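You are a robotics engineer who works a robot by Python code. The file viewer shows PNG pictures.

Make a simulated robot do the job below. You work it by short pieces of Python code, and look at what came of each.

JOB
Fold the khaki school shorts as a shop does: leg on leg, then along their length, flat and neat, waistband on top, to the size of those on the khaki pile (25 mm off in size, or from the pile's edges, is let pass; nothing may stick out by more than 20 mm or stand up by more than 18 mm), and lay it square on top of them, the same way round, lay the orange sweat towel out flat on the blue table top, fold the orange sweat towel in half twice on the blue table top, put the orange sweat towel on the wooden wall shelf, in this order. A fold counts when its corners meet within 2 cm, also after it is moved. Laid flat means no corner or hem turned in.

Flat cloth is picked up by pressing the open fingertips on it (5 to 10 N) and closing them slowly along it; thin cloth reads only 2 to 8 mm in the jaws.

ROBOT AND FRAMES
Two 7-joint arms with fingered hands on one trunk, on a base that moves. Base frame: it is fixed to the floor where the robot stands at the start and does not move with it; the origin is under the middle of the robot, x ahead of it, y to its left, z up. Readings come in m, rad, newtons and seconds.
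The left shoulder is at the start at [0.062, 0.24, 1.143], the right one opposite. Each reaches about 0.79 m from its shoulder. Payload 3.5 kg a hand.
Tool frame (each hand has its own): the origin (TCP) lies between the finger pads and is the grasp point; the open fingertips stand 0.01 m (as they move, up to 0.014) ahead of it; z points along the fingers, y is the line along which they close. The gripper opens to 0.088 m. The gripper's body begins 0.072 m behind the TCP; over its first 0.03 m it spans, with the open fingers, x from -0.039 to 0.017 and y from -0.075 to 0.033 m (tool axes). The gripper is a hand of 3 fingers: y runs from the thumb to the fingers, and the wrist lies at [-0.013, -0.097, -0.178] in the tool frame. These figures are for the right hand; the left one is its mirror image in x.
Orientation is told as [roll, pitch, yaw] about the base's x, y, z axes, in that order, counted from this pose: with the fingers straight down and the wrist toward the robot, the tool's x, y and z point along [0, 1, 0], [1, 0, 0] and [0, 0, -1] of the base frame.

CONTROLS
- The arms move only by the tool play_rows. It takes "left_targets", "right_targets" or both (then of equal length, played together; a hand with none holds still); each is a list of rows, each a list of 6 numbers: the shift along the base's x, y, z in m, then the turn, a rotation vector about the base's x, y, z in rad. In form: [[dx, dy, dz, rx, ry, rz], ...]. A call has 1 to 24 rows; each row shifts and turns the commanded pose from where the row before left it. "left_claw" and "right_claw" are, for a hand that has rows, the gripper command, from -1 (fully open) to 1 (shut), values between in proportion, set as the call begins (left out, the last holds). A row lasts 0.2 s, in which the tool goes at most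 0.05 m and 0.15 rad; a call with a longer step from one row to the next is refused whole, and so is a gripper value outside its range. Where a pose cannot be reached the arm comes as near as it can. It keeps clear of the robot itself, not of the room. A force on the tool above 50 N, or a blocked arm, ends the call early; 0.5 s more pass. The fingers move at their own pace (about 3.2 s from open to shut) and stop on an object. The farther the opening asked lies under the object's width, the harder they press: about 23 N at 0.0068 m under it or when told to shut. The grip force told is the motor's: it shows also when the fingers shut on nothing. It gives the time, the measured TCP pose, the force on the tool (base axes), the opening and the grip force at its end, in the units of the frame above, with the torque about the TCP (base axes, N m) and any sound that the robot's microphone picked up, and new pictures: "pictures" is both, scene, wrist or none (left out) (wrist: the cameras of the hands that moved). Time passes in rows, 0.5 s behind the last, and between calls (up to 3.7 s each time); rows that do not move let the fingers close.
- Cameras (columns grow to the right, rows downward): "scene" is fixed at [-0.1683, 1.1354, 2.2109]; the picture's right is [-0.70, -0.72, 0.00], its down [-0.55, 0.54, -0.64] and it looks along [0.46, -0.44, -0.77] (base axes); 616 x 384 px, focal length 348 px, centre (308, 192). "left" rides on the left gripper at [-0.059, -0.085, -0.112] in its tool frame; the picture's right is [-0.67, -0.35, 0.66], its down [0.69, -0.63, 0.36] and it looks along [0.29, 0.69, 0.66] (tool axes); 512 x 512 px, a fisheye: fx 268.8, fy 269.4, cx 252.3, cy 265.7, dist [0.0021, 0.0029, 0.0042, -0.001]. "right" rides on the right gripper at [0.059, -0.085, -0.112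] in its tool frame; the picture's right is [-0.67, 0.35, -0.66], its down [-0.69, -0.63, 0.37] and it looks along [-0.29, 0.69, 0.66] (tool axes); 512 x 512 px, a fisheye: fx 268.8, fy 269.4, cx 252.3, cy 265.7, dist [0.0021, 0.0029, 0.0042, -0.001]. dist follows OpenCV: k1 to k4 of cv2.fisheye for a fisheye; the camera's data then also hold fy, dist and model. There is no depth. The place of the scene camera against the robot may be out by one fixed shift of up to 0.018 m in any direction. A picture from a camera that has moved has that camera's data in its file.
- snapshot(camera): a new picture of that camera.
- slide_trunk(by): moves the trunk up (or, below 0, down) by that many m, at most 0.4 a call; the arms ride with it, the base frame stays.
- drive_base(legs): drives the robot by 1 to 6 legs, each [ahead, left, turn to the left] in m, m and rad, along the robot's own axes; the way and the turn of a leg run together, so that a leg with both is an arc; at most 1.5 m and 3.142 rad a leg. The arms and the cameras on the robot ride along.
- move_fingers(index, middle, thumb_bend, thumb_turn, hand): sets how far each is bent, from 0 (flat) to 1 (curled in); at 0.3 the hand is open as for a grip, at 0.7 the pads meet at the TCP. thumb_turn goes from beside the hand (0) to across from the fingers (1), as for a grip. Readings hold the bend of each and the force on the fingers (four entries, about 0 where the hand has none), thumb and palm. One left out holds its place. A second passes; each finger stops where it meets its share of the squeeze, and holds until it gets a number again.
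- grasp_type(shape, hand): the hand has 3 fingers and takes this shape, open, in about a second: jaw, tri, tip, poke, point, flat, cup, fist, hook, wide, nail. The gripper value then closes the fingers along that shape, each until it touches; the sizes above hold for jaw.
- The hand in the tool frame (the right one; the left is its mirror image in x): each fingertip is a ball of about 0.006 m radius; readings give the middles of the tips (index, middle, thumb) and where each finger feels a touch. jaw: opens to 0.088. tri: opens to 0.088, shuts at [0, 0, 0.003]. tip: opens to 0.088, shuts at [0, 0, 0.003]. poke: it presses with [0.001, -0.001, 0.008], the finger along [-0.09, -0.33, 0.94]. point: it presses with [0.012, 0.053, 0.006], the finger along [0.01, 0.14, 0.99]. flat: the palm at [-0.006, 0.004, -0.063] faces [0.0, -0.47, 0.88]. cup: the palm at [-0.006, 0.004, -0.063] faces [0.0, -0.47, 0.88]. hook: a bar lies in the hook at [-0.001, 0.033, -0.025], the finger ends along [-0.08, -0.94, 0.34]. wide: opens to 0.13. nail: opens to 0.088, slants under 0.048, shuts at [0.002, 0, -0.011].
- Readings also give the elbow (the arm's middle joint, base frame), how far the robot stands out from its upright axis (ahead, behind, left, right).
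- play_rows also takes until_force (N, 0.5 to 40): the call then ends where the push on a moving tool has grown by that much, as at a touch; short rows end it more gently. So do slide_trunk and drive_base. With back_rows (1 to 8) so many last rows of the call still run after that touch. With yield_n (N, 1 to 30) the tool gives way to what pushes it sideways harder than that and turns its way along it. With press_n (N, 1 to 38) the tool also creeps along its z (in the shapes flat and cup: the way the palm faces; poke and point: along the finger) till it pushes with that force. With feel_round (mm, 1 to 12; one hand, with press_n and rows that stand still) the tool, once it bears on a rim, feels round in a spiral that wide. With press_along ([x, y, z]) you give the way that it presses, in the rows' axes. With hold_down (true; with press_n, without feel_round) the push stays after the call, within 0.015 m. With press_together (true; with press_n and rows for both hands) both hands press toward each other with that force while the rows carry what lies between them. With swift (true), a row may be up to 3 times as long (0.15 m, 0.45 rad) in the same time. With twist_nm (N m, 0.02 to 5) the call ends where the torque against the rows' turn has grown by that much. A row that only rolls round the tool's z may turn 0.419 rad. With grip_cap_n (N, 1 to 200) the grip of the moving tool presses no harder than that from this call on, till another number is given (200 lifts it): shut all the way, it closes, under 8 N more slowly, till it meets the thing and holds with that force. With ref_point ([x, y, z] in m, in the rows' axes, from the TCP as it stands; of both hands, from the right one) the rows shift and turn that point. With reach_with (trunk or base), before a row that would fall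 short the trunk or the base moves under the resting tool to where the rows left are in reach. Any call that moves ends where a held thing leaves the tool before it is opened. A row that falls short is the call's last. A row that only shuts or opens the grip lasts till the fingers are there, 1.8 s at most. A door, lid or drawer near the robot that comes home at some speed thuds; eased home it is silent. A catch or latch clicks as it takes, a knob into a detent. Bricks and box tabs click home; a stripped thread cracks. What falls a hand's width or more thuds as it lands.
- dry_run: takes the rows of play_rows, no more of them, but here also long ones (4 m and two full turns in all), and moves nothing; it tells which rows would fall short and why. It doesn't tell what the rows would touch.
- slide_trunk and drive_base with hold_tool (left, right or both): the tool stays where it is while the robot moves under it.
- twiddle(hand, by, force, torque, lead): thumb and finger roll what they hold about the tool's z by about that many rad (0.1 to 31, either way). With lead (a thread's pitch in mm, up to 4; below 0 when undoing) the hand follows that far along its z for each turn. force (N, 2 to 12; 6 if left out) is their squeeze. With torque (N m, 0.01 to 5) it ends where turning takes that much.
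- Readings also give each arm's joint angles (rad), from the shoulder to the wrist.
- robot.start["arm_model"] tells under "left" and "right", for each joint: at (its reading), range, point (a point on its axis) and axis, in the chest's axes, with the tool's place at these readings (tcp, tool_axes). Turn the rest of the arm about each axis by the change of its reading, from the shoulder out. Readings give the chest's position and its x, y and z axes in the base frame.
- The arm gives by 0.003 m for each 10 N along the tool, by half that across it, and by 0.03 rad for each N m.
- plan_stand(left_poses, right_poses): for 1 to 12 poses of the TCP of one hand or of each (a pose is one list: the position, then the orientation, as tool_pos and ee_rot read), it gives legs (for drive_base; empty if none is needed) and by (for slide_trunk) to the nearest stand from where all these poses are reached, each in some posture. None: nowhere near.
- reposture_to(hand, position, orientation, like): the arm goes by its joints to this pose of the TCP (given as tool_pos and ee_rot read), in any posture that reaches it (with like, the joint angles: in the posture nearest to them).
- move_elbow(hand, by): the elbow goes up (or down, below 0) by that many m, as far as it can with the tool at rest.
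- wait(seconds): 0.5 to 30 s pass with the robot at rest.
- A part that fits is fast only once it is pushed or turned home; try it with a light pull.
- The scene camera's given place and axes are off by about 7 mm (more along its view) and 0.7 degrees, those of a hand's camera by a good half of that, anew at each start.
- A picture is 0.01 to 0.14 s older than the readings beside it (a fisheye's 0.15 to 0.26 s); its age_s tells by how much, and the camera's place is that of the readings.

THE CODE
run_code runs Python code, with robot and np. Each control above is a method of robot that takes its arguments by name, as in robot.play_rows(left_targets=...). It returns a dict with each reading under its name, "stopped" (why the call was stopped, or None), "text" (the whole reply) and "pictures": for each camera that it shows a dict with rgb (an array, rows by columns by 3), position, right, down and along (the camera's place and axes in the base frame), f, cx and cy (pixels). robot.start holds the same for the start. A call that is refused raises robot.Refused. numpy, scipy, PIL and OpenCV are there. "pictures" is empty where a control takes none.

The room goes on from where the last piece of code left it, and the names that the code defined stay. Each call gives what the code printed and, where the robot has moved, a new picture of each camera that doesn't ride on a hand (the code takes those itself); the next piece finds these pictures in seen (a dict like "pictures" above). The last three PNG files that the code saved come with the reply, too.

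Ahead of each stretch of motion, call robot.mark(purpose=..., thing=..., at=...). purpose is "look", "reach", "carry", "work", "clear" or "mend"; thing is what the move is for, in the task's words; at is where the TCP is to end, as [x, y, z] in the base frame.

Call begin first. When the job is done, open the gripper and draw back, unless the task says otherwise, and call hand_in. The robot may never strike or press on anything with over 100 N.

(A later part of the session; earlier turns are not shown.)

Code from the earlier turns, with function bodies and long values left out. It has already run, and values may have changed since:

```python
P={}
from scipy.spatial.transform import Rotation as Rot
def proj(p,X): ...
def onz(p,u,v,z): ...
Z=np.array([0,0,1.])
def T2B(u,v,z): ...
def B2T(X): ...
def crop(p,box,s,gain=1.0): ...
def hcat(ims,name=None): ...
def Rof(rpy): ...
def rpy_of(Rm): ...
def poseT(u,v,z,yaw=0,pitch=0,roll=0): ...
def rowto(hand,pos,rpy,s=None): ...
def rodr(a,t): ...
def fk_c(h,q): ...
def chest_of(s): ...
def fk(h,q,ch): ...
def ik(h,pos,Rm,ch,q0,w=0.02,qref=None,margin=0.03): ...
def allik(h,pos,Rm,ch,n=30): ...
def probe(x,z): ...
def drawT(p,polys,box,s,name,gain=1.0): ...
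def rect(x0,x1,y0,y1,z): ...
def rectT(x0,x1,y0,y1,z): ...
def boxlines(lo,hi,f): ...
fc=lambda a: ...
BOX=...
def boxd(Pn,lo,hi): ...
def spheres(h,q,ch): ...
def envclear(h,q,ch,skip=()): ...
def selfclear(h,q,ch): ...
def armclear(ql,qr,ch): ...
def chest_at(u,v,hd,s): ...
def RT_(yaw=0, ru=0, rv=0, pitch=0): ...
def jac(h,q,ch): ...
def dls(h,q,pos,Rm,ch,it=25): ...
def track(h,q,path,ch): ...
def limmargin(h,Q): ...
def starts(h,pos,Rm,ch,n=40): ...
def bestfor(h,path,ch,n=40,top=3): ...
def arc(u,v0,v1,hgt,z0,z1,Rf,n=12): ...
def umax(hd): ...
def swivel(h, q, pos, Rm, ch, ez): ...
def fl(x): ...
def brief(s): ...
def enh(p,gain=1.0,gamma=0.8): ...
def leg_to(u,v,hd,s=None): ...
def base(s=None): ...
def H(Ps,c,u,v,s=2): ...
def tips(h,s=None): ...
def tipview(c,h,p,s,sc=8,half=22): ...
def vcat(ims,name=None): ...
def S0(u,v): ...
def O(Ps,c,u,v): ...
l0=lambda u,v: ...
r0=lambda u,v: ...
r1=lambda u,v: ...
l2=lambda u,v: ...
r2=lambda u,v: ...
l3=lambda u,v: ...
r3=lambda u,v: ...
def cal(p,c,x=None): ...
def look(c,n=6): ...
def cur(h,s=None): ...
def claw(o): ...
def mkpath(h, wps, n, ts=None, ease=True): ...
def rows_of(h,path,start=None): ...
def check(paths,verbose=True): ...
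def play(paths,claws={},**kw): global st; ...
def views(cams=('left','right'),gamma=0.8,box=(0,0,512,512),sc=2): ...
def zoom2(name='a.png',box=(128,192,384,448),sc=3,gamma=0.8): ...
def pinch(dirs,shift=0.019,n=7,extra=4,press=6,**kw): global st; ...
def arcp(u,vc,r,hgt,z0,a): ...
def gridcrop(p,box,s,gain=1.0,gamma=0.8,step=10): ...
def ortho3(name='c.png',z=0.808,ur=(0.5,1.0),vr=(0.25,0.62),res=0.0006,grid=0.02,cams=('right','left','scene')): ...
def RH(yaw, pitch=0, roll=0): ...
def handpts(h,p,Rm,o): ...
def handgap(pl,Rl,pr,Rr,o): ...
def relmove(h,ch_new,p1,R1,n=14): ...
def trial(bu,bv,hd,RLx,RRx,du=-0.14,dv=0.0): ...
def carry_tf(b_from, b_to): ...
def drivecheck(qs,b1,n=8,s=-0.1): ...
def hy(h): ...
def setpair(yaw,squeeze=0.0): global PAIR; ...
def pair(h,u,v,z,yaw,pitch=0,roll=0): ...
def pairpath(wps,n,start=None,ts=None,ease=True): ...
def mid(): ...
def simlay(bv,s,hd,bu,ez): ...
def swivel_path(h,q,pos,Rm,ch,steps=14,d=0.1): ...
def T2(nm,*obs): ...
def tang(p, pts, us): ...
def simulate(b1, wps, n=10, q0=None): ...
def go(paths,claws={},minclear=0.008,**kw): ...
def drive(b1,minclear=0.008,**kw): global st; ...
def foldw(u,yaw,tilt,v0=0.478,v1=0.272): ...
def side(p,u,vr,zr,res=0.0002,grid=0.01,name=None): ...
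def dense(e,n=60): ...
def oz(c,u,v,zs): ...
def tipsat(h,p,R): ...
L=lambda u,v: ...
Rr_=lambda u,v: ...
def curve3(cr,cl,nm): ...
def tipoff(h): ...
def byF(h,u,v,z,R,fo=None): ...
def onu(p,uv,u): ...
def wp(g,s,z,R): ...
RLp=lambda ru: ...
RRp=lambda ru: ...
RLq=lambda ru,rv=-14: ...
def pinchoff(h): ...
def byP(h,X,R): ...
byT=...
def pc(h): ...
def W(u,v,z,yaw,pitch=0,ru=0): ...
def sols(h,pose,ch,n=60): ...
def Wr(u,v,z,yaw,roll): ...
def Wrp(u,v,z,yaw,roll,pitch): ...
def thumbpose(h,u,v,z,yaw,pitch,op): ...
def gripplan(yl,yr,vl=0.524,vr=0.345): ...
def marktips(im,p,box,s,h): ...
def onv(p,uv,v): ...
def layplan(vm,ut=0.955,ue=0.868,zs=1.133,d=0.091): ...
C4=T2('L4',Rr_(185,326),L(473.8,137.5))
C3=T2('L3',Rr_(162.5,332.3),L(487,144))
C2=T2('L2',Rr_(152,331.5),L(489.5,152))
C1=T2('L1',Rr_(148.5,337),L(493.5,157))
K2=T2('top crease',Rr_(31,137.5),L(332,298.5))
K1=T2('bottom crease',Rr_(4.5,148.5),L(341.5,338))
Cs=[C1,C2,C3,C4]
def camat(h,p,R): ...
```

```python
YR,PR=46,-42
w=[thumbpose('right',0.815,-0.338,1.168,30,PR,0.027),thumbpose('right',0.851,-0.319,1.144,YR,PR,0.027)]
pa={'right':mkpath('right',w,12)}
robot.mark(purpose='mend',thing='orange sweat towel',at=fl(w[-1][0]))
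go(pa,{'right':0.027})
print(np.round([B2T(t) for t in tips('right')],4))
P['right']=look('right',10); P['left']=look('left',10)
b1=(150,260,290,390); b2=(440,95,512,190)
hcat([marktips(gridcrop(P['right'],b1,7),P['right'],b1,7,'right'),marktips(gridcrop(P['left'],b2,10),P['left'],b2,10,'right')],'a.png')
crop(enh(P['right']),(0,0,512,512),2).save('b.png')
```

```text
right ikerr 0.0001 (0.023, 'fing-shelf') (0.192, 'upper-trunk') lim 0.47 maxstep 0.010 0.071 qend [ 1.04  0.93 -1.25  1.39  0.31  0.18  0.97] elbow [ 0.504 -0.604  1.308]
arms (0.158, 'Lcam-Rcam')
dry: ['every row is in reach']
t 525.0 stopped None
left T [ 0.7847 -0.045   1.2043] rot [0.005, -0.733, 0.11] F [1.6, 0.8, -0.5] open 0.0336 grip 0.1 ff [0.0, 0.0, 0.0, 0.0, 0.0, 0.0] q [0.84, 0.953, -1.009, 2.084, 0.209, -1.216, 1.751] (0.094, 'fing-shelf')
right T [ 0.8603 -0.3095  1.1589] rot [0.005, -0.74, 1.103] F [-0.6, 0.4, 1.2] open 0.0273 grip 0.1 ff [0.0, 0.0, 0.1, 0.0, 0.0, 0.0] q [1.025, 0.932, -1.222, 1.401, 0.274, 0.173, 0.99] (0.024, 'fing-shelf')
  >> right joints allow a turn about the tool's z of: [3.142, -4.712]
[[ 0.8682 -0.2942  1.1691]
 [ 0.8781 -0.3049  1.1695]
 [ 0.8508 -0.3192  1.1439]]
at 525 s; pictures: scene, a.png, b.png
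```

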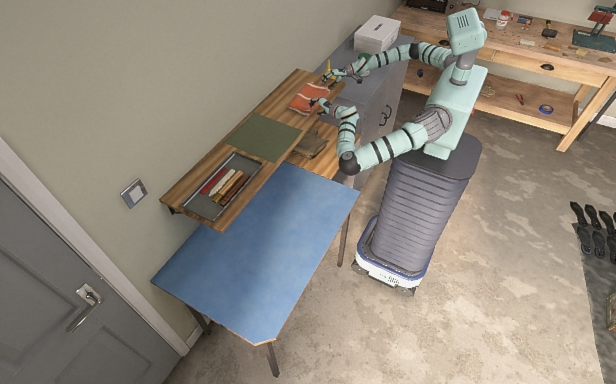

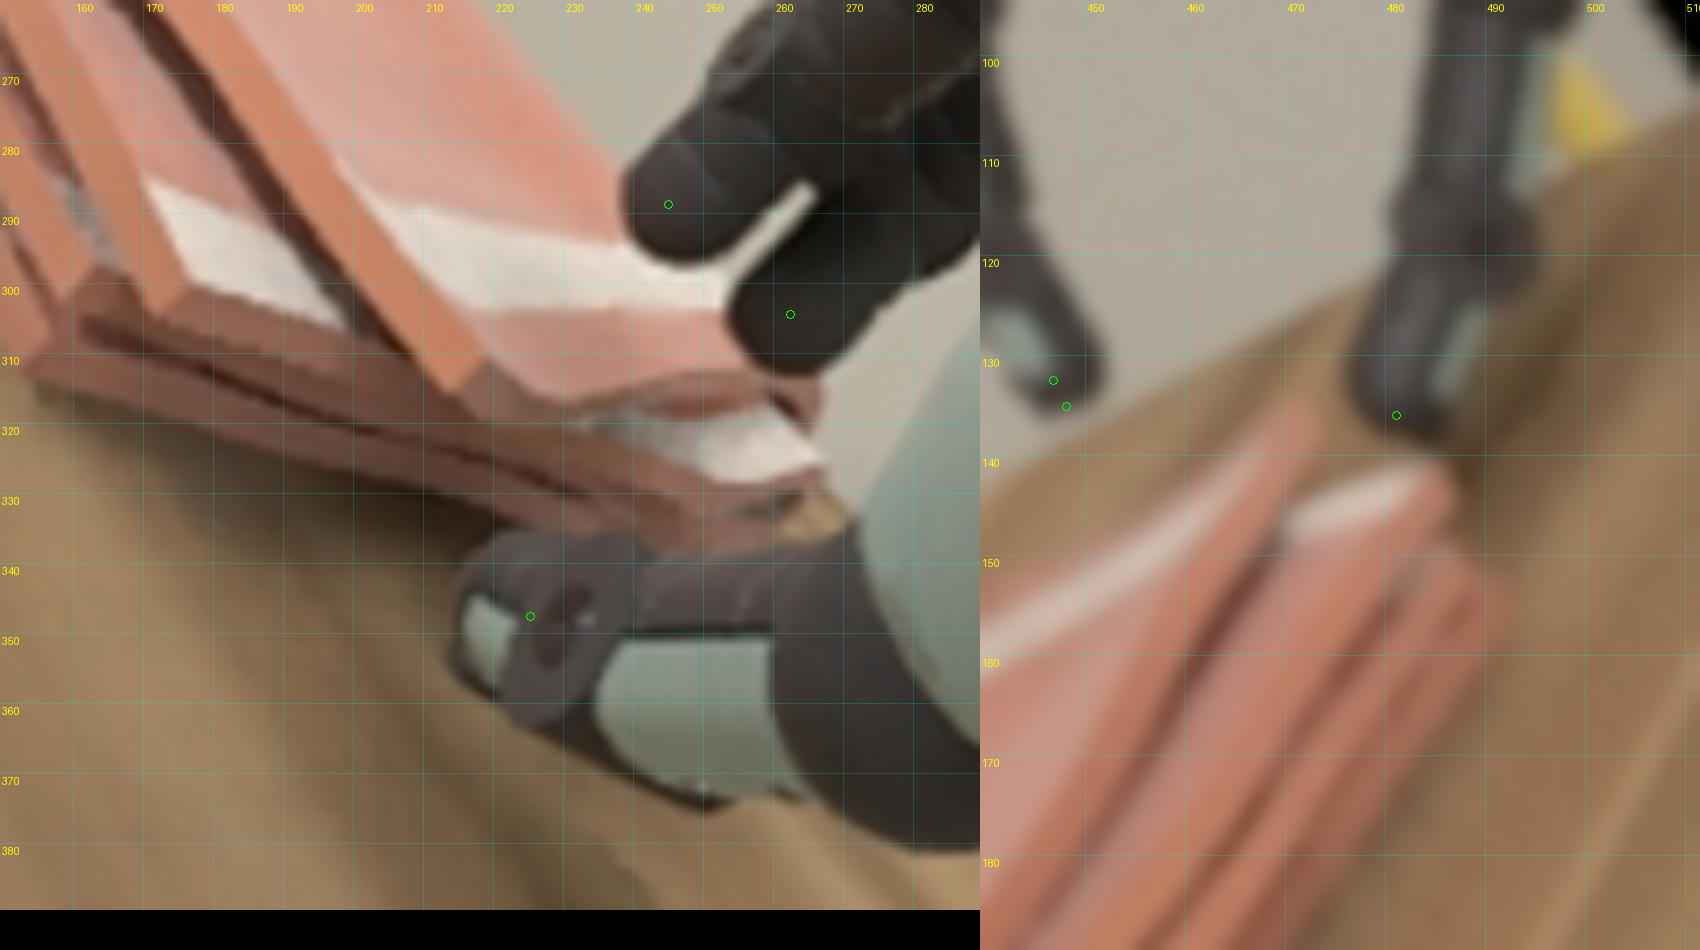

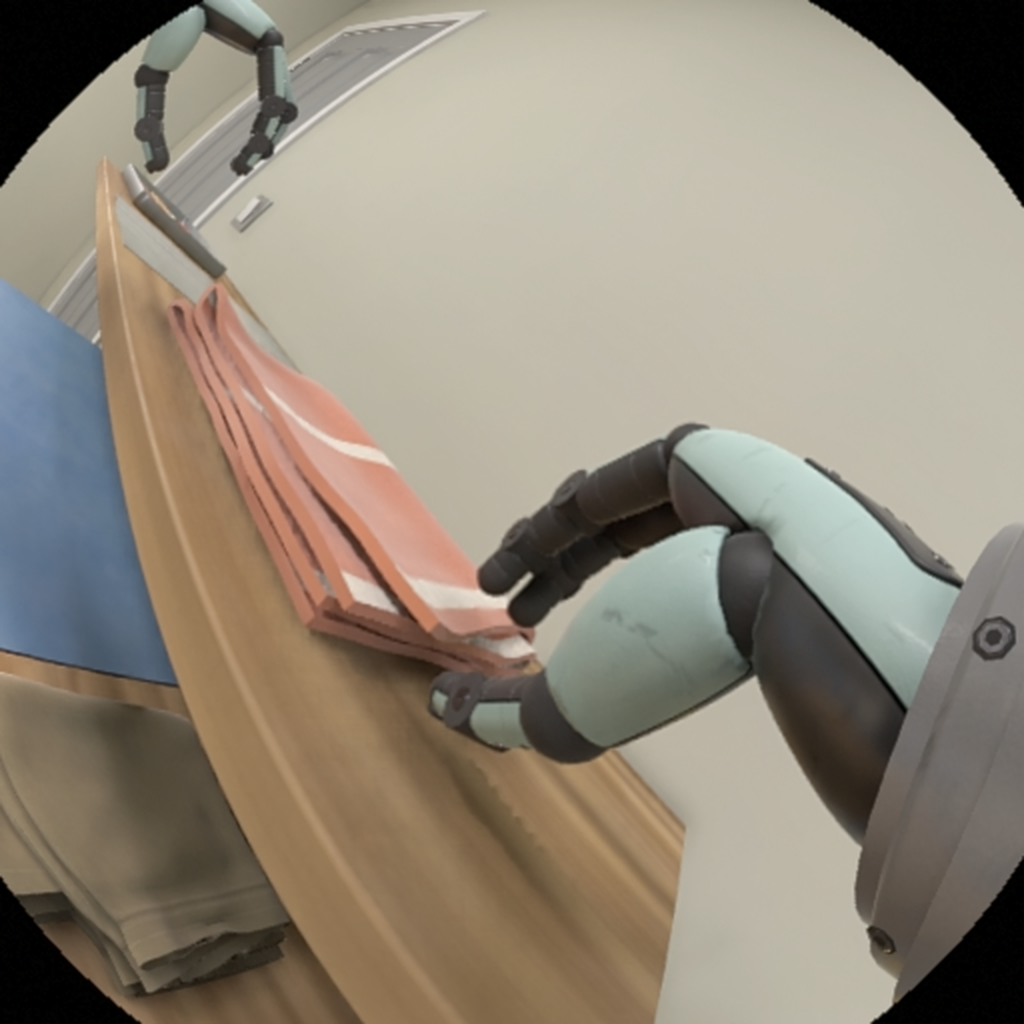

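```python
C4=T2('L4',Rr_(216.3,313.2),L(472.3,136.2))
C3=T2('L3',Rr_(174,302.7),L(485.7,143))
C2=T2('L2',Rr_(160.3,300.3),L(488,150.7))
C1=T2('L1',Rr_(154.5,310.5),L(492,155.7))
T2('thumb (pixel centre guess)',Rr_(224,347),L(481,132.5))
for nm,uv,zs in (('L4 hem',(230,319),(1.150,1.152,1.154)),('L3 hem',(205,311),(1.143,1.145)),('L3 hem',(225,321),(1.143,1.145)),('L3 hem',(250,330),(1.143,1.145,1.147)),('L1 hem',(200,326),(1.133,1.135)),('L1 hem',(230,333),(1.133,1.135))):
    print(nm,uv,[np.round(B2T(onz(P['right'],uv[0],uv[1],z)),3).tolist() for z in zs])
print(np.round(B2T(P['right']['position']),3))
```

```text
L4 [ 0.848 -0.303  1.153] [0.0006 0.0006]
L3 [ 0.829 -0.293  1.144] [0.0007 0.0007]
L2 [ 0.828 -0.287  1.139] [0.0004 0.0004]
L1 [ 0.828 -0.289  1.132] [0. 0.]
thumb (pixel centre guess) [ 0.848 -0.32   1.146] [0.0014 0.0014]
L4 hem (230, 319) [[0.871, -0.3, 1.15], [0.863, -0.304, 1.152], [0.855, -0.308, 1.154]]
L3 hem (205, 311) [[0.863, -0.289, 1.143], [0.856, -0.293, 1.145]]
L3 hem (225, 321) [[0.885, -0.293, 1.143], [0.878, -0.296, 1.145]]
L3 hem (250, 330) [[0.929, -0.293, 1.143], [0.92, -0.297, 1.145], [0.91, -0.3, 1.147]]
L1 hem (200, 326) [[0.868, -0.291, 1.133], [0.863, -0.294, 1.135]]
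L1 hem (230, 333) [[0.912, -0.29, 1.133], [0.905, -0.293, 1.135]]
[ 0.728 -0.365  1.186]
at 525 s; pictures: none, as the robot has not moved
```

```python
op=0.0273
w=[thumbpose('right',0.856,-0.310,1.1395,YR,PR,op),thumbpose('right',0.859,-0.3012,1.1392,YR,PR,op),thumbpose('right',0.859,-0.3005,1.146,YR,PR,op),thumbpose('right',0.859,-0.298,1.1515,YR,PR,op)]
pa={'right':mkpath('right',w,10,ts=[0.22,0.5,0.75,1.0],ease=False)}
go(pa)
def close_views(b1=(150,260,290,390),b2=(440,95,512,190)):
    print(np.round([B2T(t) for t in tips('right')],4))
    P['right']=look('right',8); P['left']=look('left',8)
    hcat([marktips(gridcrop(P['right'],b1,7),P['right'],b1,7,'right'),marktips(gridcrop(P['left'],b2,10),P['left'],b2,10,'right')],'a.png')
close_views()
```

```text
right ikerr 0.0002 (0.019, 'fing-shelf') (0.206, 'upper-trunk') lim 1.14 maxstep 0.005 0.004 qend [ 1.08  0.88 -1.25  1.37  0.29  0.13  1.02] elbow [ 0.515 -0.591  1.31 ]
arms (0.226, 'Lfing-Rfing')
dry: ['every row is in reach']
t 527.2 stopped None
left T [ 0.7846 -0.0451  1.2044] rot [0.005, -0.735, 0.11] F [0.4, 0.4, 0.3] open 0.0336 grip 0.1 ff [0.0, 0.0, 0.1, 0.1, 0.0, 0.0] q [0.84, 0.955, -1.009, 2.084, 0.209, -1.216, 1.751] (0.094, 'fing-shelf')
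right T [ 0.868  -0.2895  1.1674] rot [-0.002, -0.728, 1.107] F [-0.5, 1.6, 0.7] open 0.0273 grip 0.1 ff [0.0, 0.0, 0.0, 0.1, 0.0, 0.0] q [1.082, 0.895, -1.257, 1.384, 0.293, 0.126, 1.021] (0.033, 'fing-shelf')
  >> right joints allow a turn about the tool's z of: [3.142, -1.571]
[[ 0.876  -0.2741  1.1773]
 [ 0.8859 -0.2848  1.1779]
 [ 0.8585 -0.2994  1.1526]]
at 527 s; pictures: scene, a.png
```

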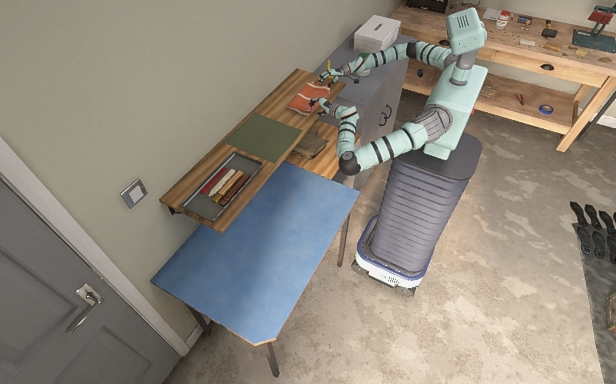

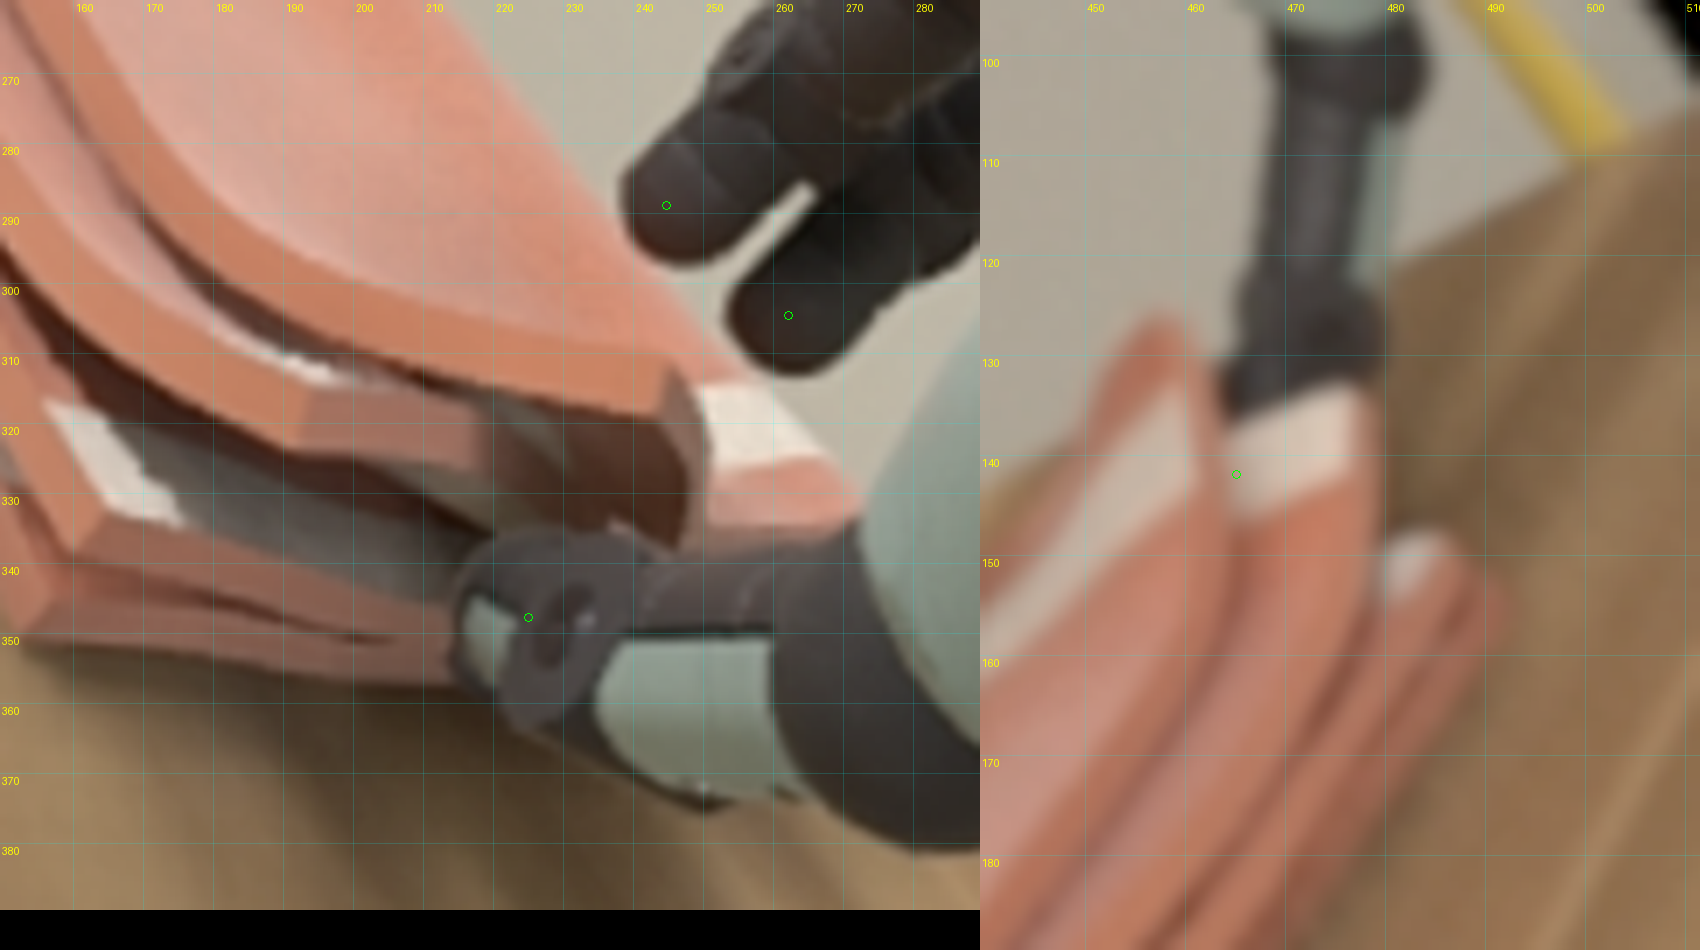

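```python
C4=T2('L4',Rr_(244.5,314.5),L(458.5,126.5))
C3=T2('L3',Rr_(192.3,319.5),L(477.5,133))
C2=T2('L2',Rr_(161.5,335.5),L(487.3,149.7))
C1=T2('L1',Rr_(154.5,348),L(491.7,155))
for nm,uv,us in (('L3 hem kink',(217.5,322),(0.842,0.845,0.848)),('L3 hem at thumb',(236,334),(0.855,0.858,0.862)),('L4 hem kink',(249,326),(0.86,0.864,0.868)),('L4 hem low',(248,337),(0.875,0.88,0.885))):
    print(nm,uv,[np.round(B2T(onu(P['right'],uv,u)),3).tolist() for u in us])
crop(enh(P['right']),(0,0,512,512),2).save('b.png')
```

```text
L4 [ 0.849 -0.297  1.172] [0.001 0.001]
L3 [ 0.829 -0.292  1.158] [0.0003 0.0003]
L2 [ 0.828 -0.287  1.141] [0.0008 0.0008]
L1 [ 0.828 -0.289  1.134] [0.001 0.001]
L3 hem kink (217.5, 322) [[0.842, -0.294, 1.163], [0.845, -0.293, 1.162], [0.848, -0.291, 1.161]]
L3 hem at thumb (236, 334) [[0.855, -0.299, 1.163], [0.858, -0.298, 1.162], [0.862, -0.297, 1.161]]
L4 hem kink (249, 326) [[0.86, -0.299, 1.169], [0.864, -0.297, 1.168], [0.868, -0.296, 1.167]]
L4 hem low (248, 337) [[0.875, -0.298, 1.161], [0.88, -0.296, 1.16], [0.885, -0.294, 1.159]]
at 527 s; pictures: b.png
```

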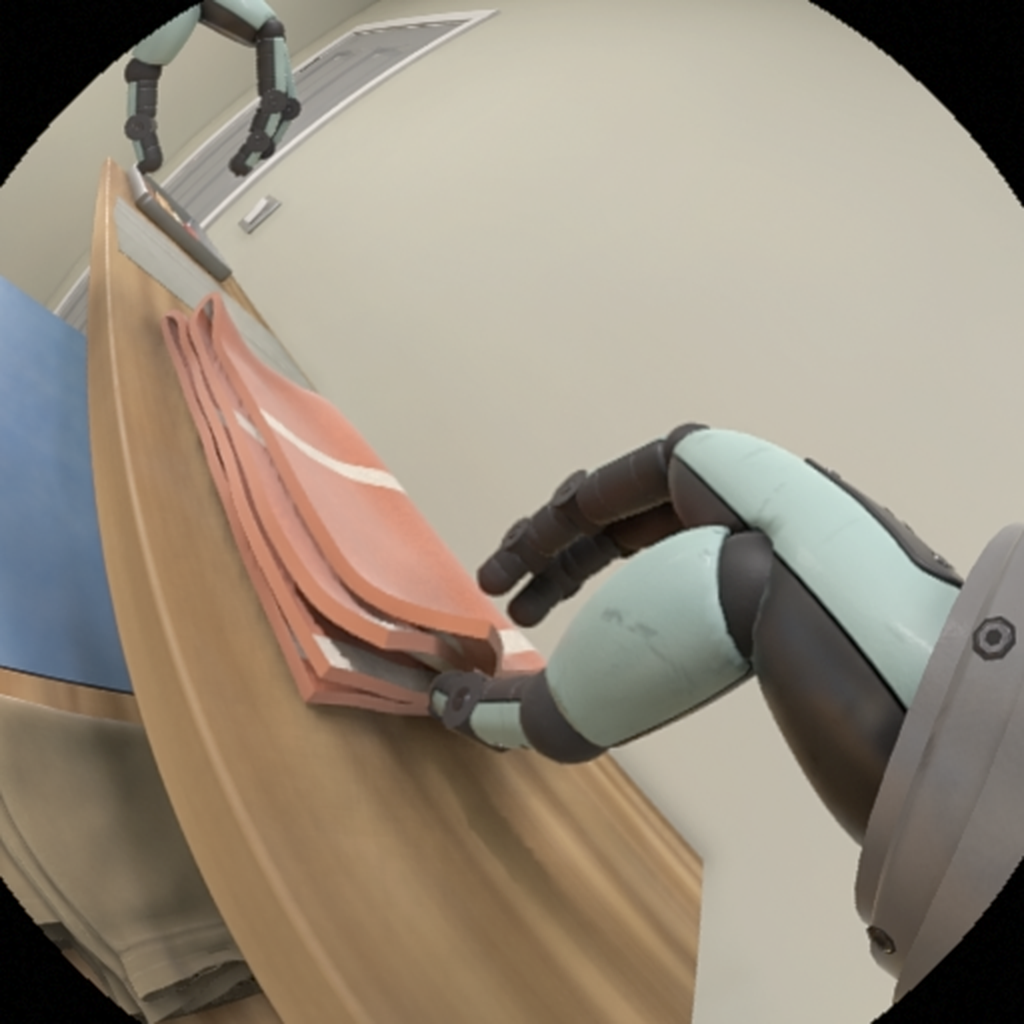

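```python
w=[thumbpose('right',0.8575,-0.3045,1.1505,YR,PR,op)]
pa={'right':mkpath('right',w,3,ease=False)+w}
go(pa)
close_views()
```

```text
right ikerr 0.0001 (0.03, 'fing-shelf') (0.208, 'upper-trunk') lim 1.14 maxstep 0.002 0.002 qend [ 1.07  0.9  -1.25  1.37  0.29  0.15  1.01] elbow [ 0.513 -0.595  1.31 ]
arms (0.229, 'Lfing-Rfing')
dry: ['every row is in reach']
t 528.5 stopped None
left T [ 0.7846 -0.0451  1.2044] rot [0.005, -0.733, 0.11] F [0.5, 0.5, 0.3] open 0.0336 grip 0.0 ff [0.0, 0.1, 0.1, 0.0, 0.0, 0.1] q [0.84, 0.955, -1.009, 2.084, 0.209, -1.216, 1.751] (0.094, 'fing-shelf')
right T [ 0.8666 -0.2954  1.1664] rot [-0.002, -0.728, 1.107] F [-0.1, 1.5, 2.5] open 0.0273 grip 0.1 ff [0.0, 0.0, 0.0, 0.1, 0.0, 0.0] q [1.075, 0.908, -1.255, 1.388, 0.29, 0.14, 1.018] (0.032, 'fing-shelf')
  >> right joints allow a turn about the tool's z of: [3.142, -1.571]
[[ 0.8746 -0.28    1.1763]
 [ 0.8845 -0.2907  1.1769]
 [ 0.8571 -0.3053  1.1516]]
at 528 s; pictures: scene, a.png
```

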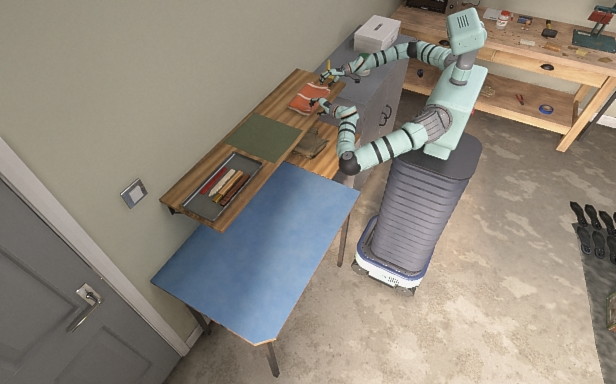

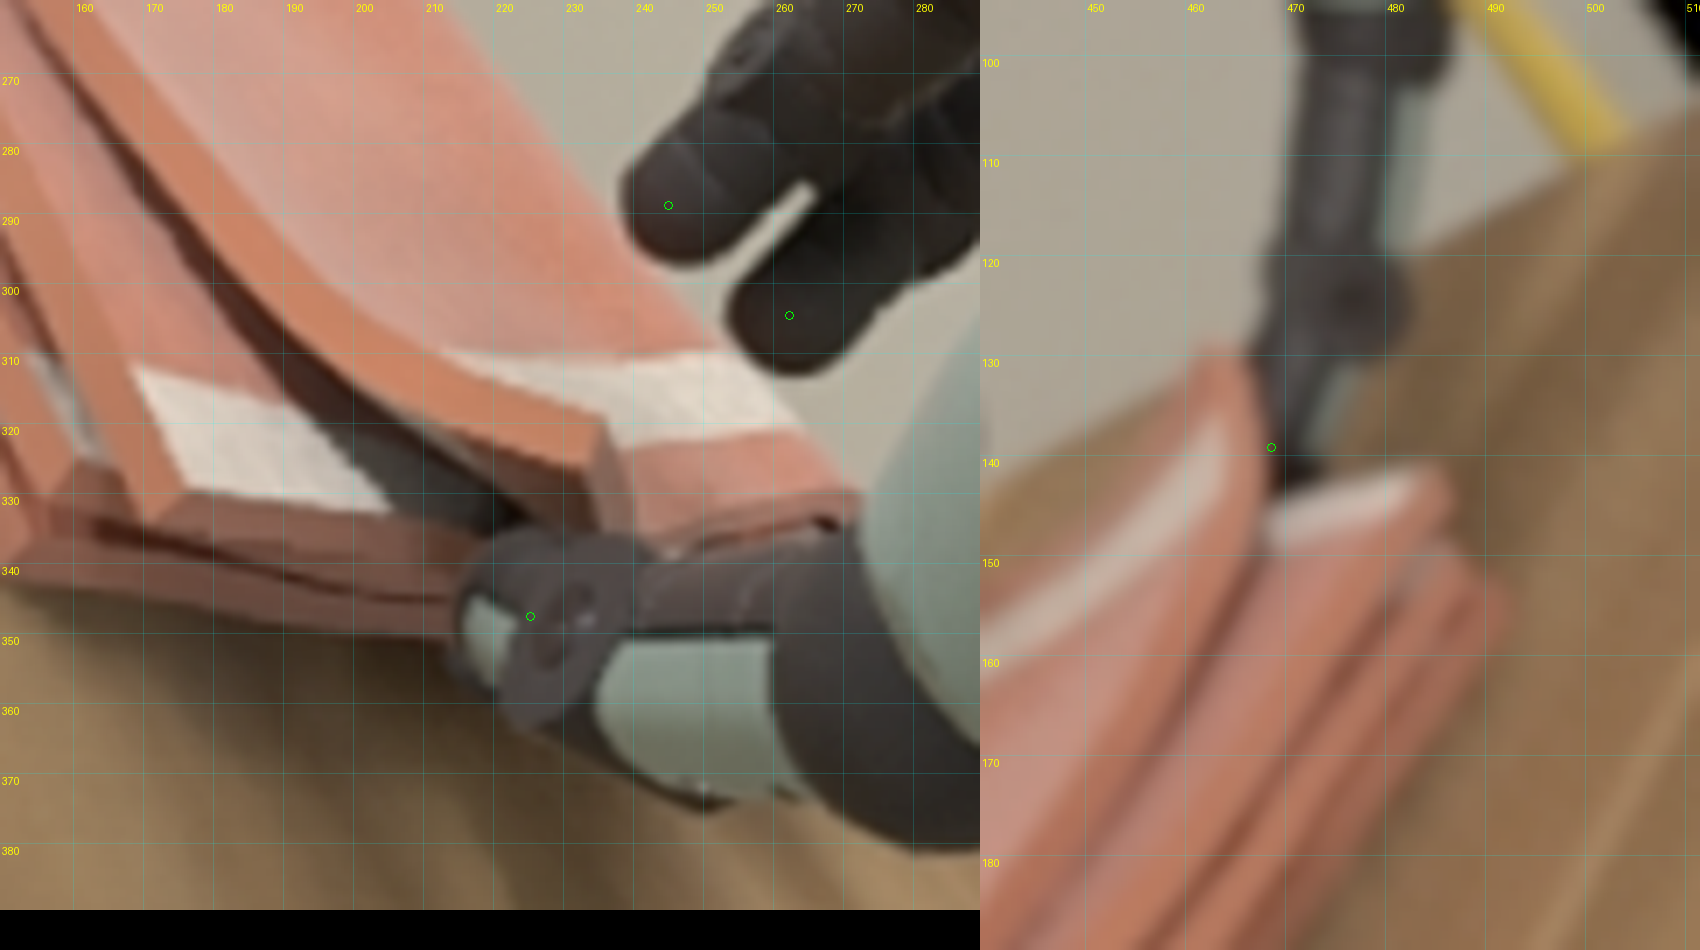

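```python
w=[thumbpose('right',0.858,-0.301,1.1535,YR,PR,op),thumbpose('right',0.861,-0.295,1.1545,YR,PR,op),thumbpose('right',0.864,-0.287,1.1540,YR,PR,op)]
pa={'right':mkpath('right',w,7,ease=False)}
go(pa)
close_views()
```

```text
right ikerr 0.0001 (0.032, 'fing-shelf') (0.204, 'upper-trunk') lim 1.14 maxstep 0.003 0.003 qend [ 1.1   0.85 -1.26  1.34  0.29  0.12  1.02] elbow [ 0.521 -0.582  1.311]
arms (0.218, 'Lfing-Rfing')
dry: ['every row is in reach']
t 530.3 stopped None
left T [ 0.7846 -0.045   1.2044] rot [0.005, -0.733, 0.11] F [0.5, 0.4, 0.4] open 0.0336 grip 0.1 ff [0.0, 0.0, 0.0, 0.0, 0.0, 0.0] q [0.84, 0.955, -1.009, 2.084, 0.209, -1.216, 1.751] (0.094, 'fing-shelf')
right T [ 0.8733 -0.2782  1.1699] rot [-0.005, -0.735, 1.108] F [0.6, 0.0, 1.5] open 0.0273 grip 0.0 ff [0.1, 0.0, 0.0, 0.1, 0.1, 0.0] q [1.093, 0.862, -1.251, 1.36, 0.295, 0.117, 1.019] (0.036, 'fing-shelf')
  >> right joints allow a turn about the tool's z of: [2.967, -1.396]
[[ 0.8811 -0.2628  1.18  ]
 [ 0.8911 -0.2735  1.1805]
 [ 0.8638 -0.288   1.155 ]]
at 530 s; pictures: scene, a.png
```

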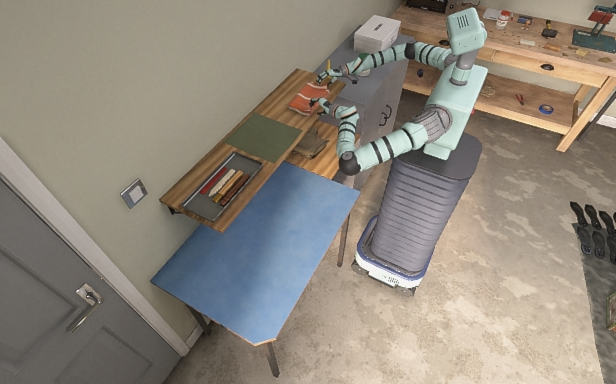

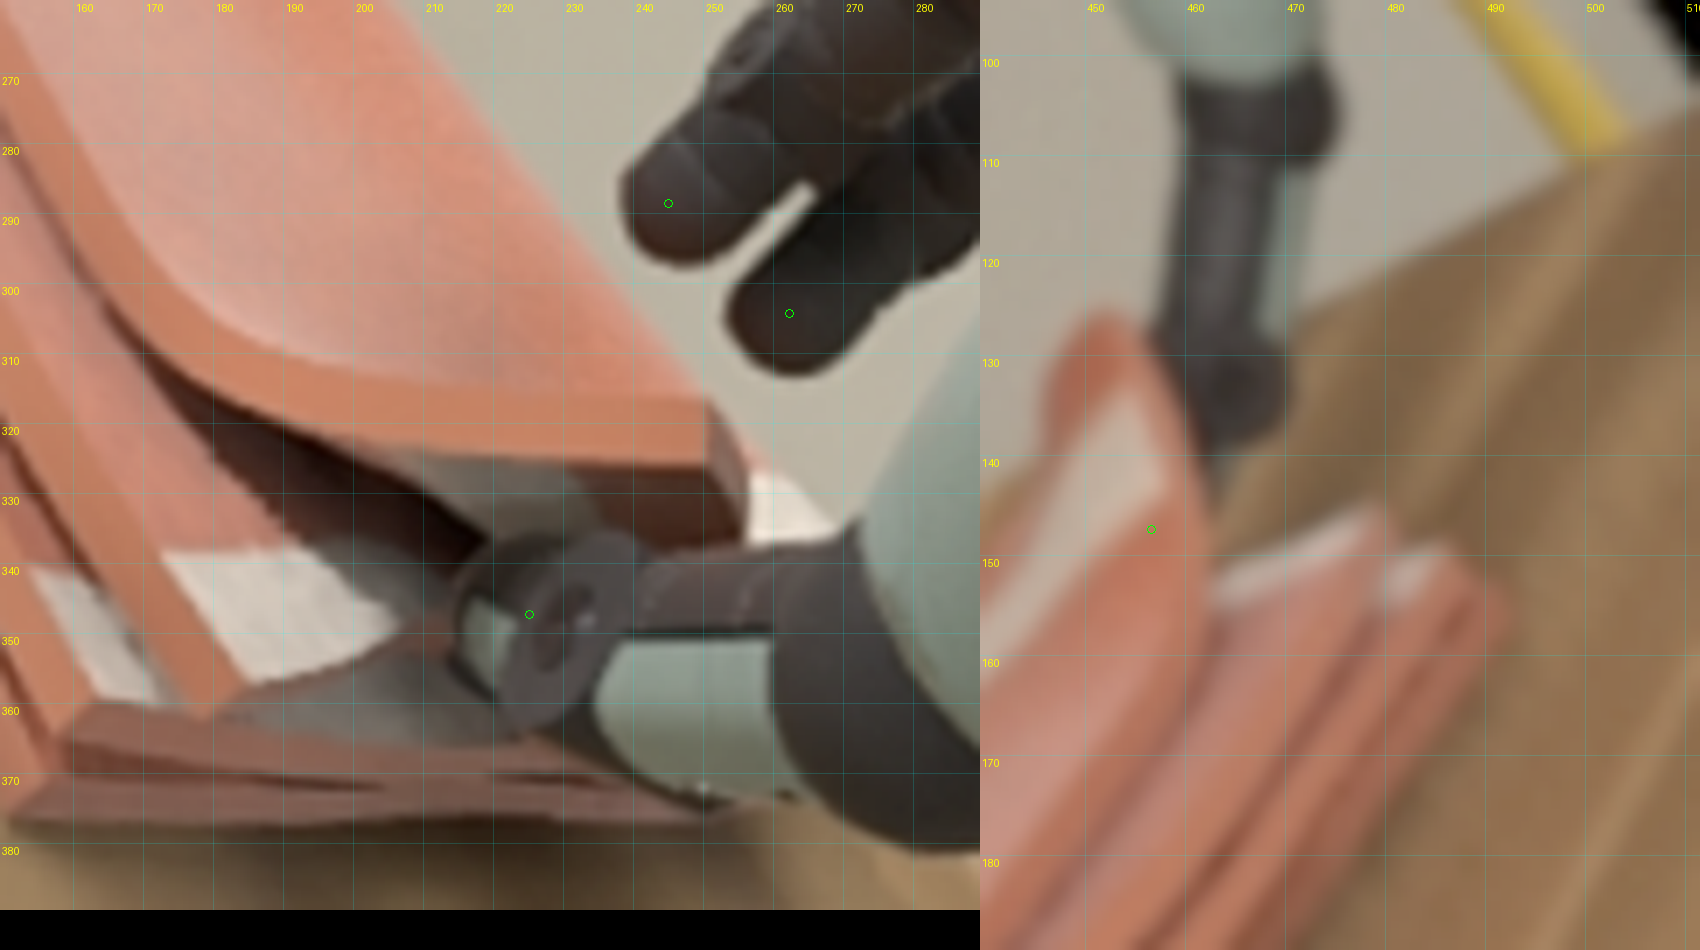

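```python
C4=T2('L4',Rr_(250.7,321),L(452.5,127))
C3=T2('L3',Rr_(182,360),L(479.3,146.5))
C2=T2('L2',Rr_(160.5,362.5),L(487.5,150.7))
C1=T2('L1',Rr_(154,373.5),L(492,155.3))
for nm,uv,us in (('L3 hem near thumb',(208,351),(0.85,0.855,0.86,0.865)),('L4 hem kink',(255.5,332),(0.86,0.864,0.868))):
    print(nm,uv,[np.round(B2T(onu(P['right'],uv,u)),3).tolist() for u in us])
crop(enh(P['right'],1.1,0.6),(0,0,512,512),2).save('b.png')
gridcrop(P['right'],(170,310,270,385),14,gain=1.2,gamma=0.55).save('c.png')
```

```text
L4 [ 0.852 -0.291  1.176] [0.0005 0.0005]
L3 [ 0.836 -0.29   1.145] [0.0002 0.0002]
L2 [ 0.829 -0.288  1.139] [0.0003 0.0003]
L1 [ 0.829 -0.289  1.133] [0.0008 0.0008]
L3 hem near thumb (208, 351) [[0.85, -0.289, 1.152], [0.855, -0.287, 1.15], [0.86, -0.285, 1.148], [0.865, -0.283, 1.146]]
L4 hem kink (255.5, 332) [[0.86, -0.294, 1.173], [0.864, -0.293, 1.172], [0.868, -0.291, 1.171]]
at 530 s; pictures: b.png, c.png
```

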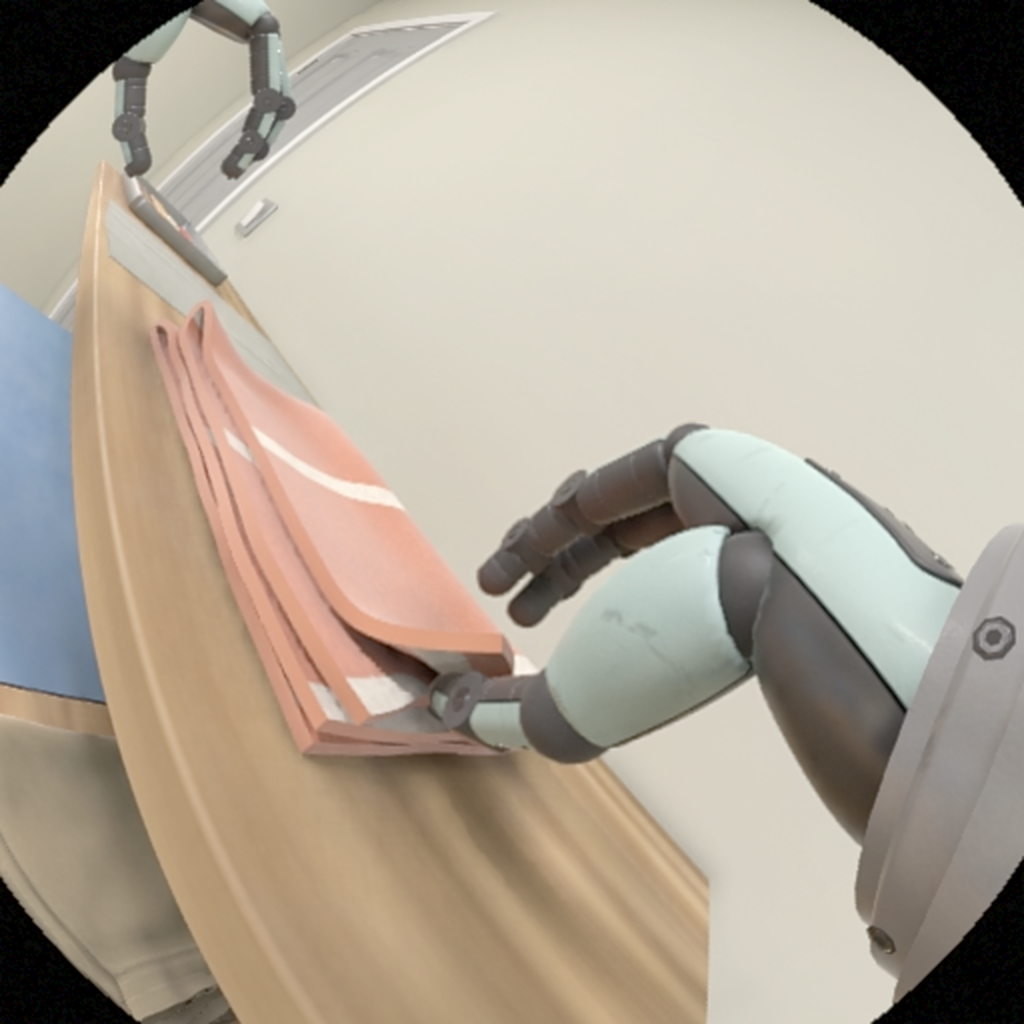

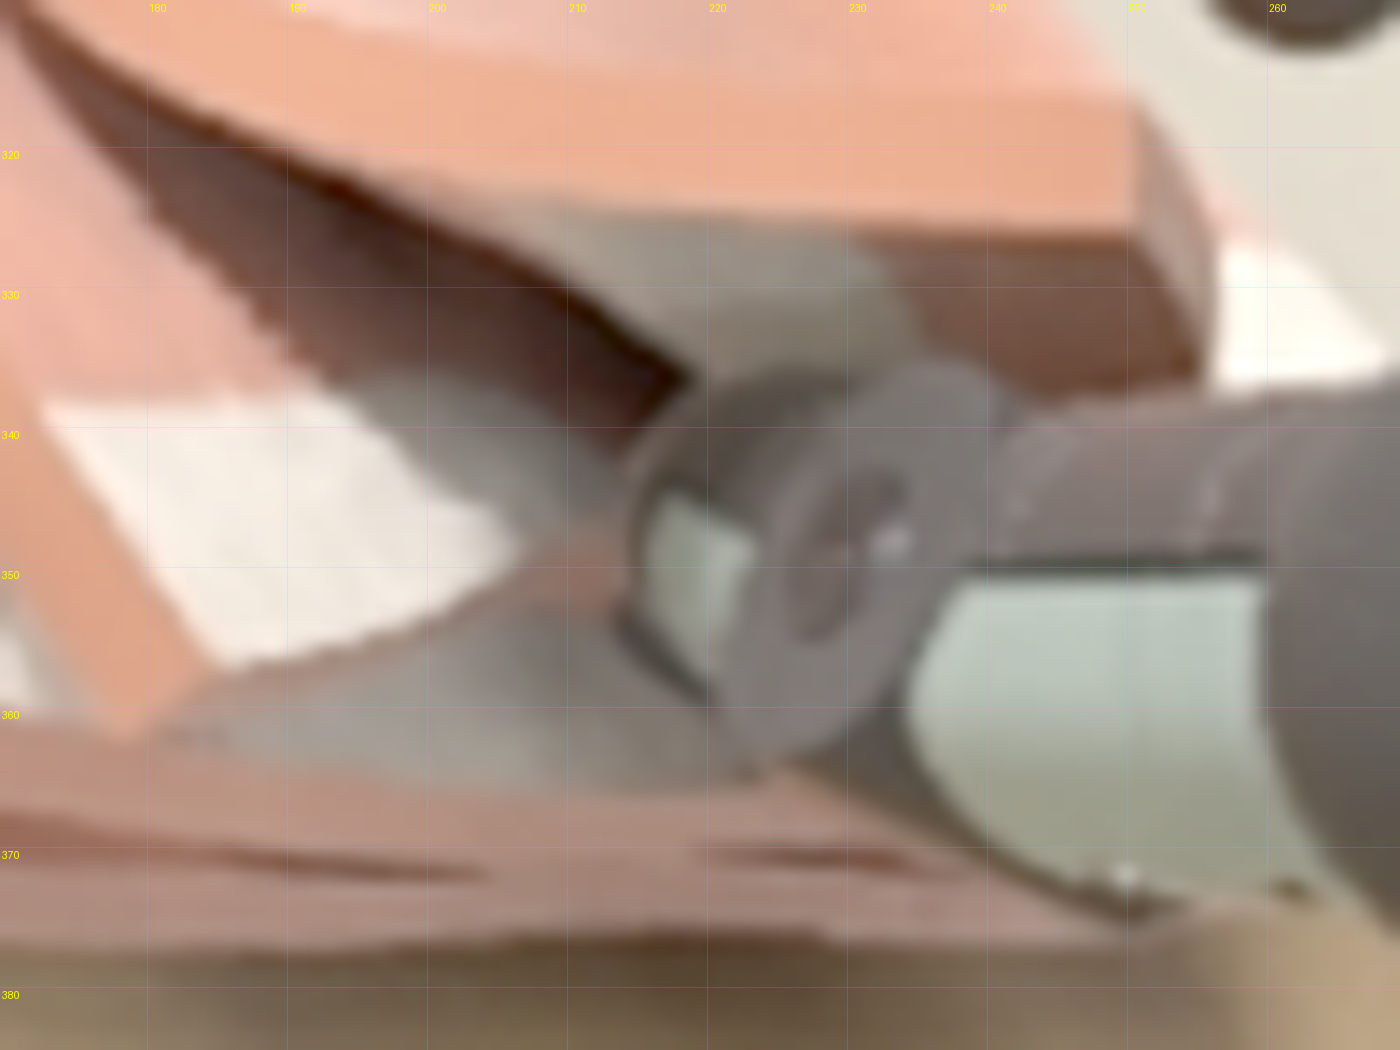

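```python
w=[thumbpose('right',0.863,-0.2885,1.1635,YR,PR,op)]
pa={'right':mkpath('right',w,4,ease=False)}
go(pa)
close_views()
```

```text
right ikerr 0.0001 (0.036, 'fing-shelf') (0.204, 'upper-trunk') lim 1.15 maxstep 0.002 0.001 qend [ 1.12  0.87 -1.27  1.37  0.31  0.11  1.04] elbow [ 0.521 -0.586  1.318]
arms (0.218, 'Lfing-Rfing')
dry: ['every row is in reach']
t 531.4 stopped None
left T [ 0.7846 -0.0451  1.2044] rot [0.005, -0.733, 0.11] F [0.5, 0.5, 0.2] open 0.0336 grip 0.1 ff [0.0, 0.0, 0.1, 0.0, 0.1, 0.0] q [0.84, 0.955, -1.009, 2.084, 0.209, -1.216, 1.751] (0.094, 'fing-shelf')
right T [ 0.8724 -0.2789  1.1793] rot [0.007, -0.738, 1.101] F [0.5, 1.2, 1.6] open 0.0273 grip 0.0 ff [0.0, 0.0, 0.0, 0.1, 0.1, 0.0] q [1.112, 0.881, -1.262, 1.377, 0.307, 0.112, 1.038] (0.045, 'fing-shelf')
  >> right joints allow a turn about the tool's z of: [2.967, -1.396]
[[ 0.8803 -0.2637  1.1894]
 [ 0.8903 -0.2744  1.1899]
 [ 0.8629 -0.2887  1.1644]]
at 531 s; pictures: scene, a.png
```

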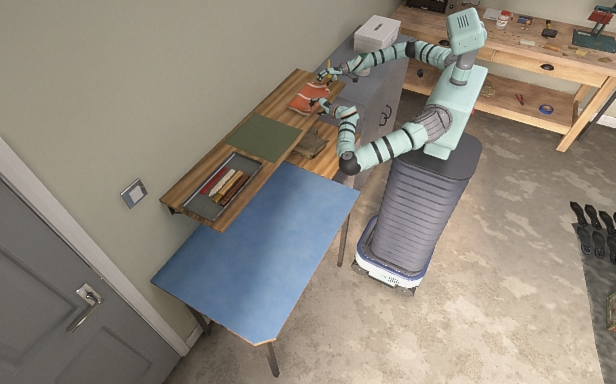

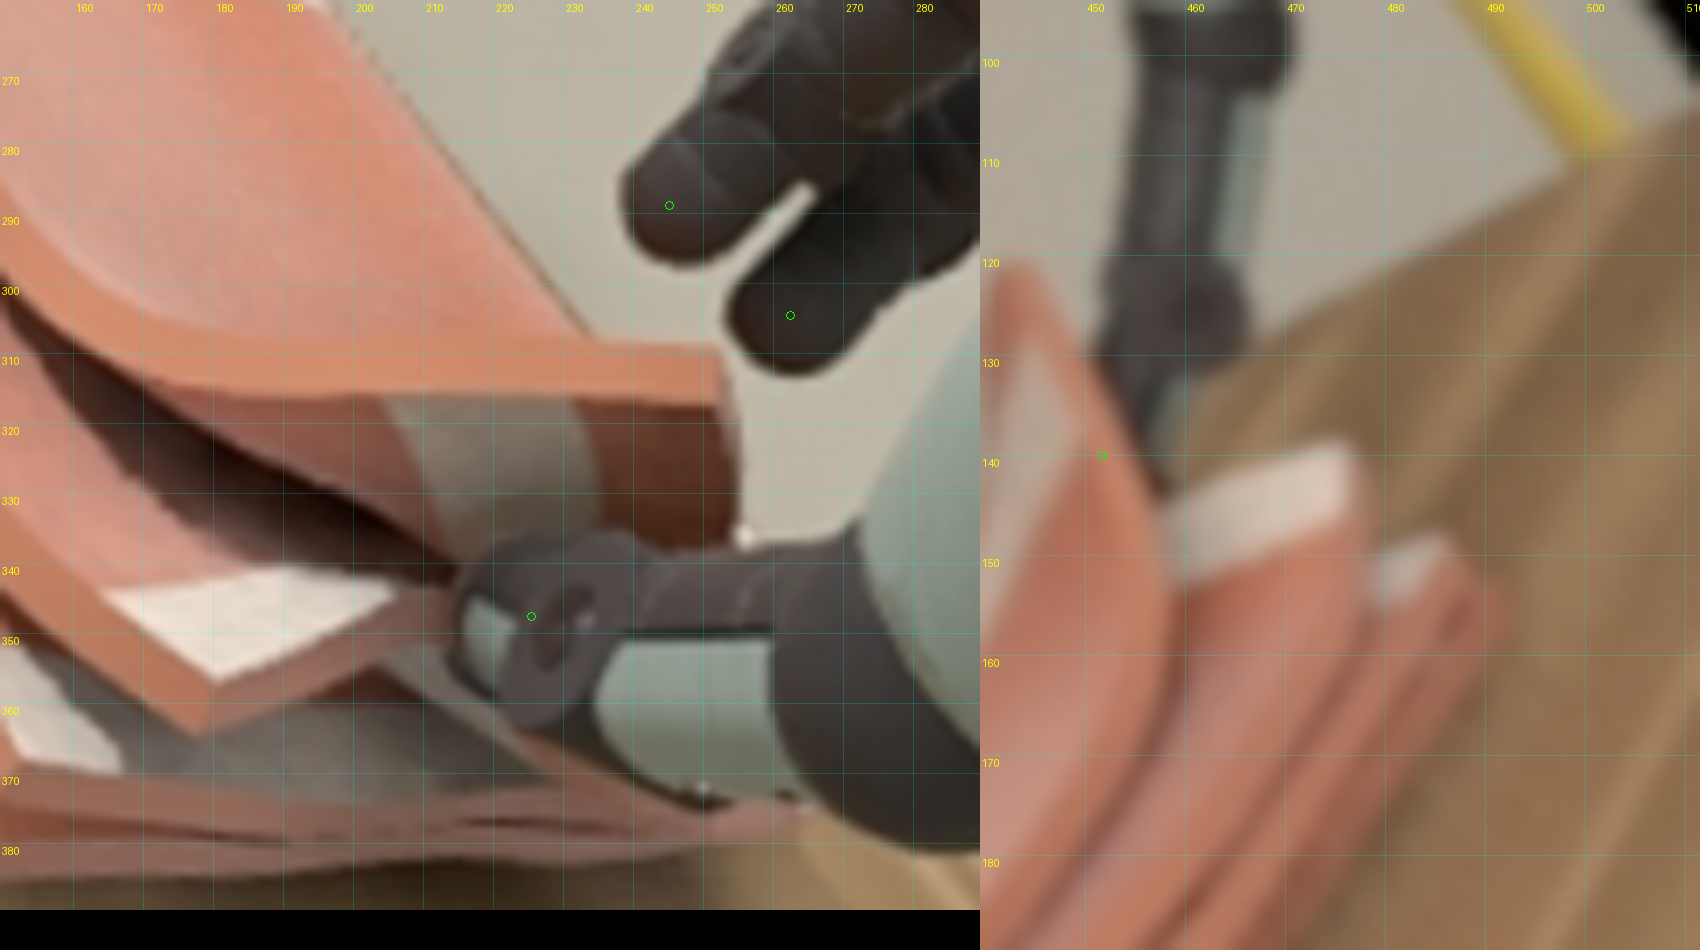

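```python
w=[thumbpose('right',0.8575,-0.3025,1.158,YR,PR,op)]
pa={'right':mkpath('right',w,5,ease=False)}
go(pa)
close_views()
```

```text
right ikerr 0.0000 (0.037, 'fing-shelf') (0.206, 'upper-trunk') lim 1.13 maxstep 0.003 0.001 qend [ 1.09  0.91 -1.26  1.39  0.3   0.13  1.03] elbow [ 0.514 -0.595  1.316]
arms (0.22, 'Lfing-Rfing')
dry: ['every row is in reach']
t 532.7 stopped None
left T [ 0.7846 -0.0452  1.2044] rot [0.005, -0.733, 0.11] F [0.4, 0.4, 0.3] open 0.0336 grip 0.1 ff [0.0, 0.0, 0.0, 0.0, 0.0, 0.0] q [0.84, 0.955, -1.009, 2.084, 0.209, -1.216, 1.751] (0.094, 'fing-shelf')
right T [ 0.8662 -0.2935  1.1733] rot [-0.003, -0.735, 1.108] F [-1.2, 1.9, 2.3] open 0.0273 grip 0.0 ff [0.1, 0.0, 0.0, 0.0, 0.0, 0.0] q [1.082, 0.915, -1.251, 1.403, 0.297, 0.127, 1.019] (0.039, 'fing-shelf')
  >> right joints allow a turn about the tool's z of: [3.142, -1.571]
[[ 0.874  -0.2781  1.1834]
 [ 0.884  -0.2888  1.1839]
 [ 0.8567 -0.3033  1.1584]]
at 533 s; pictures: scene, a.png
```

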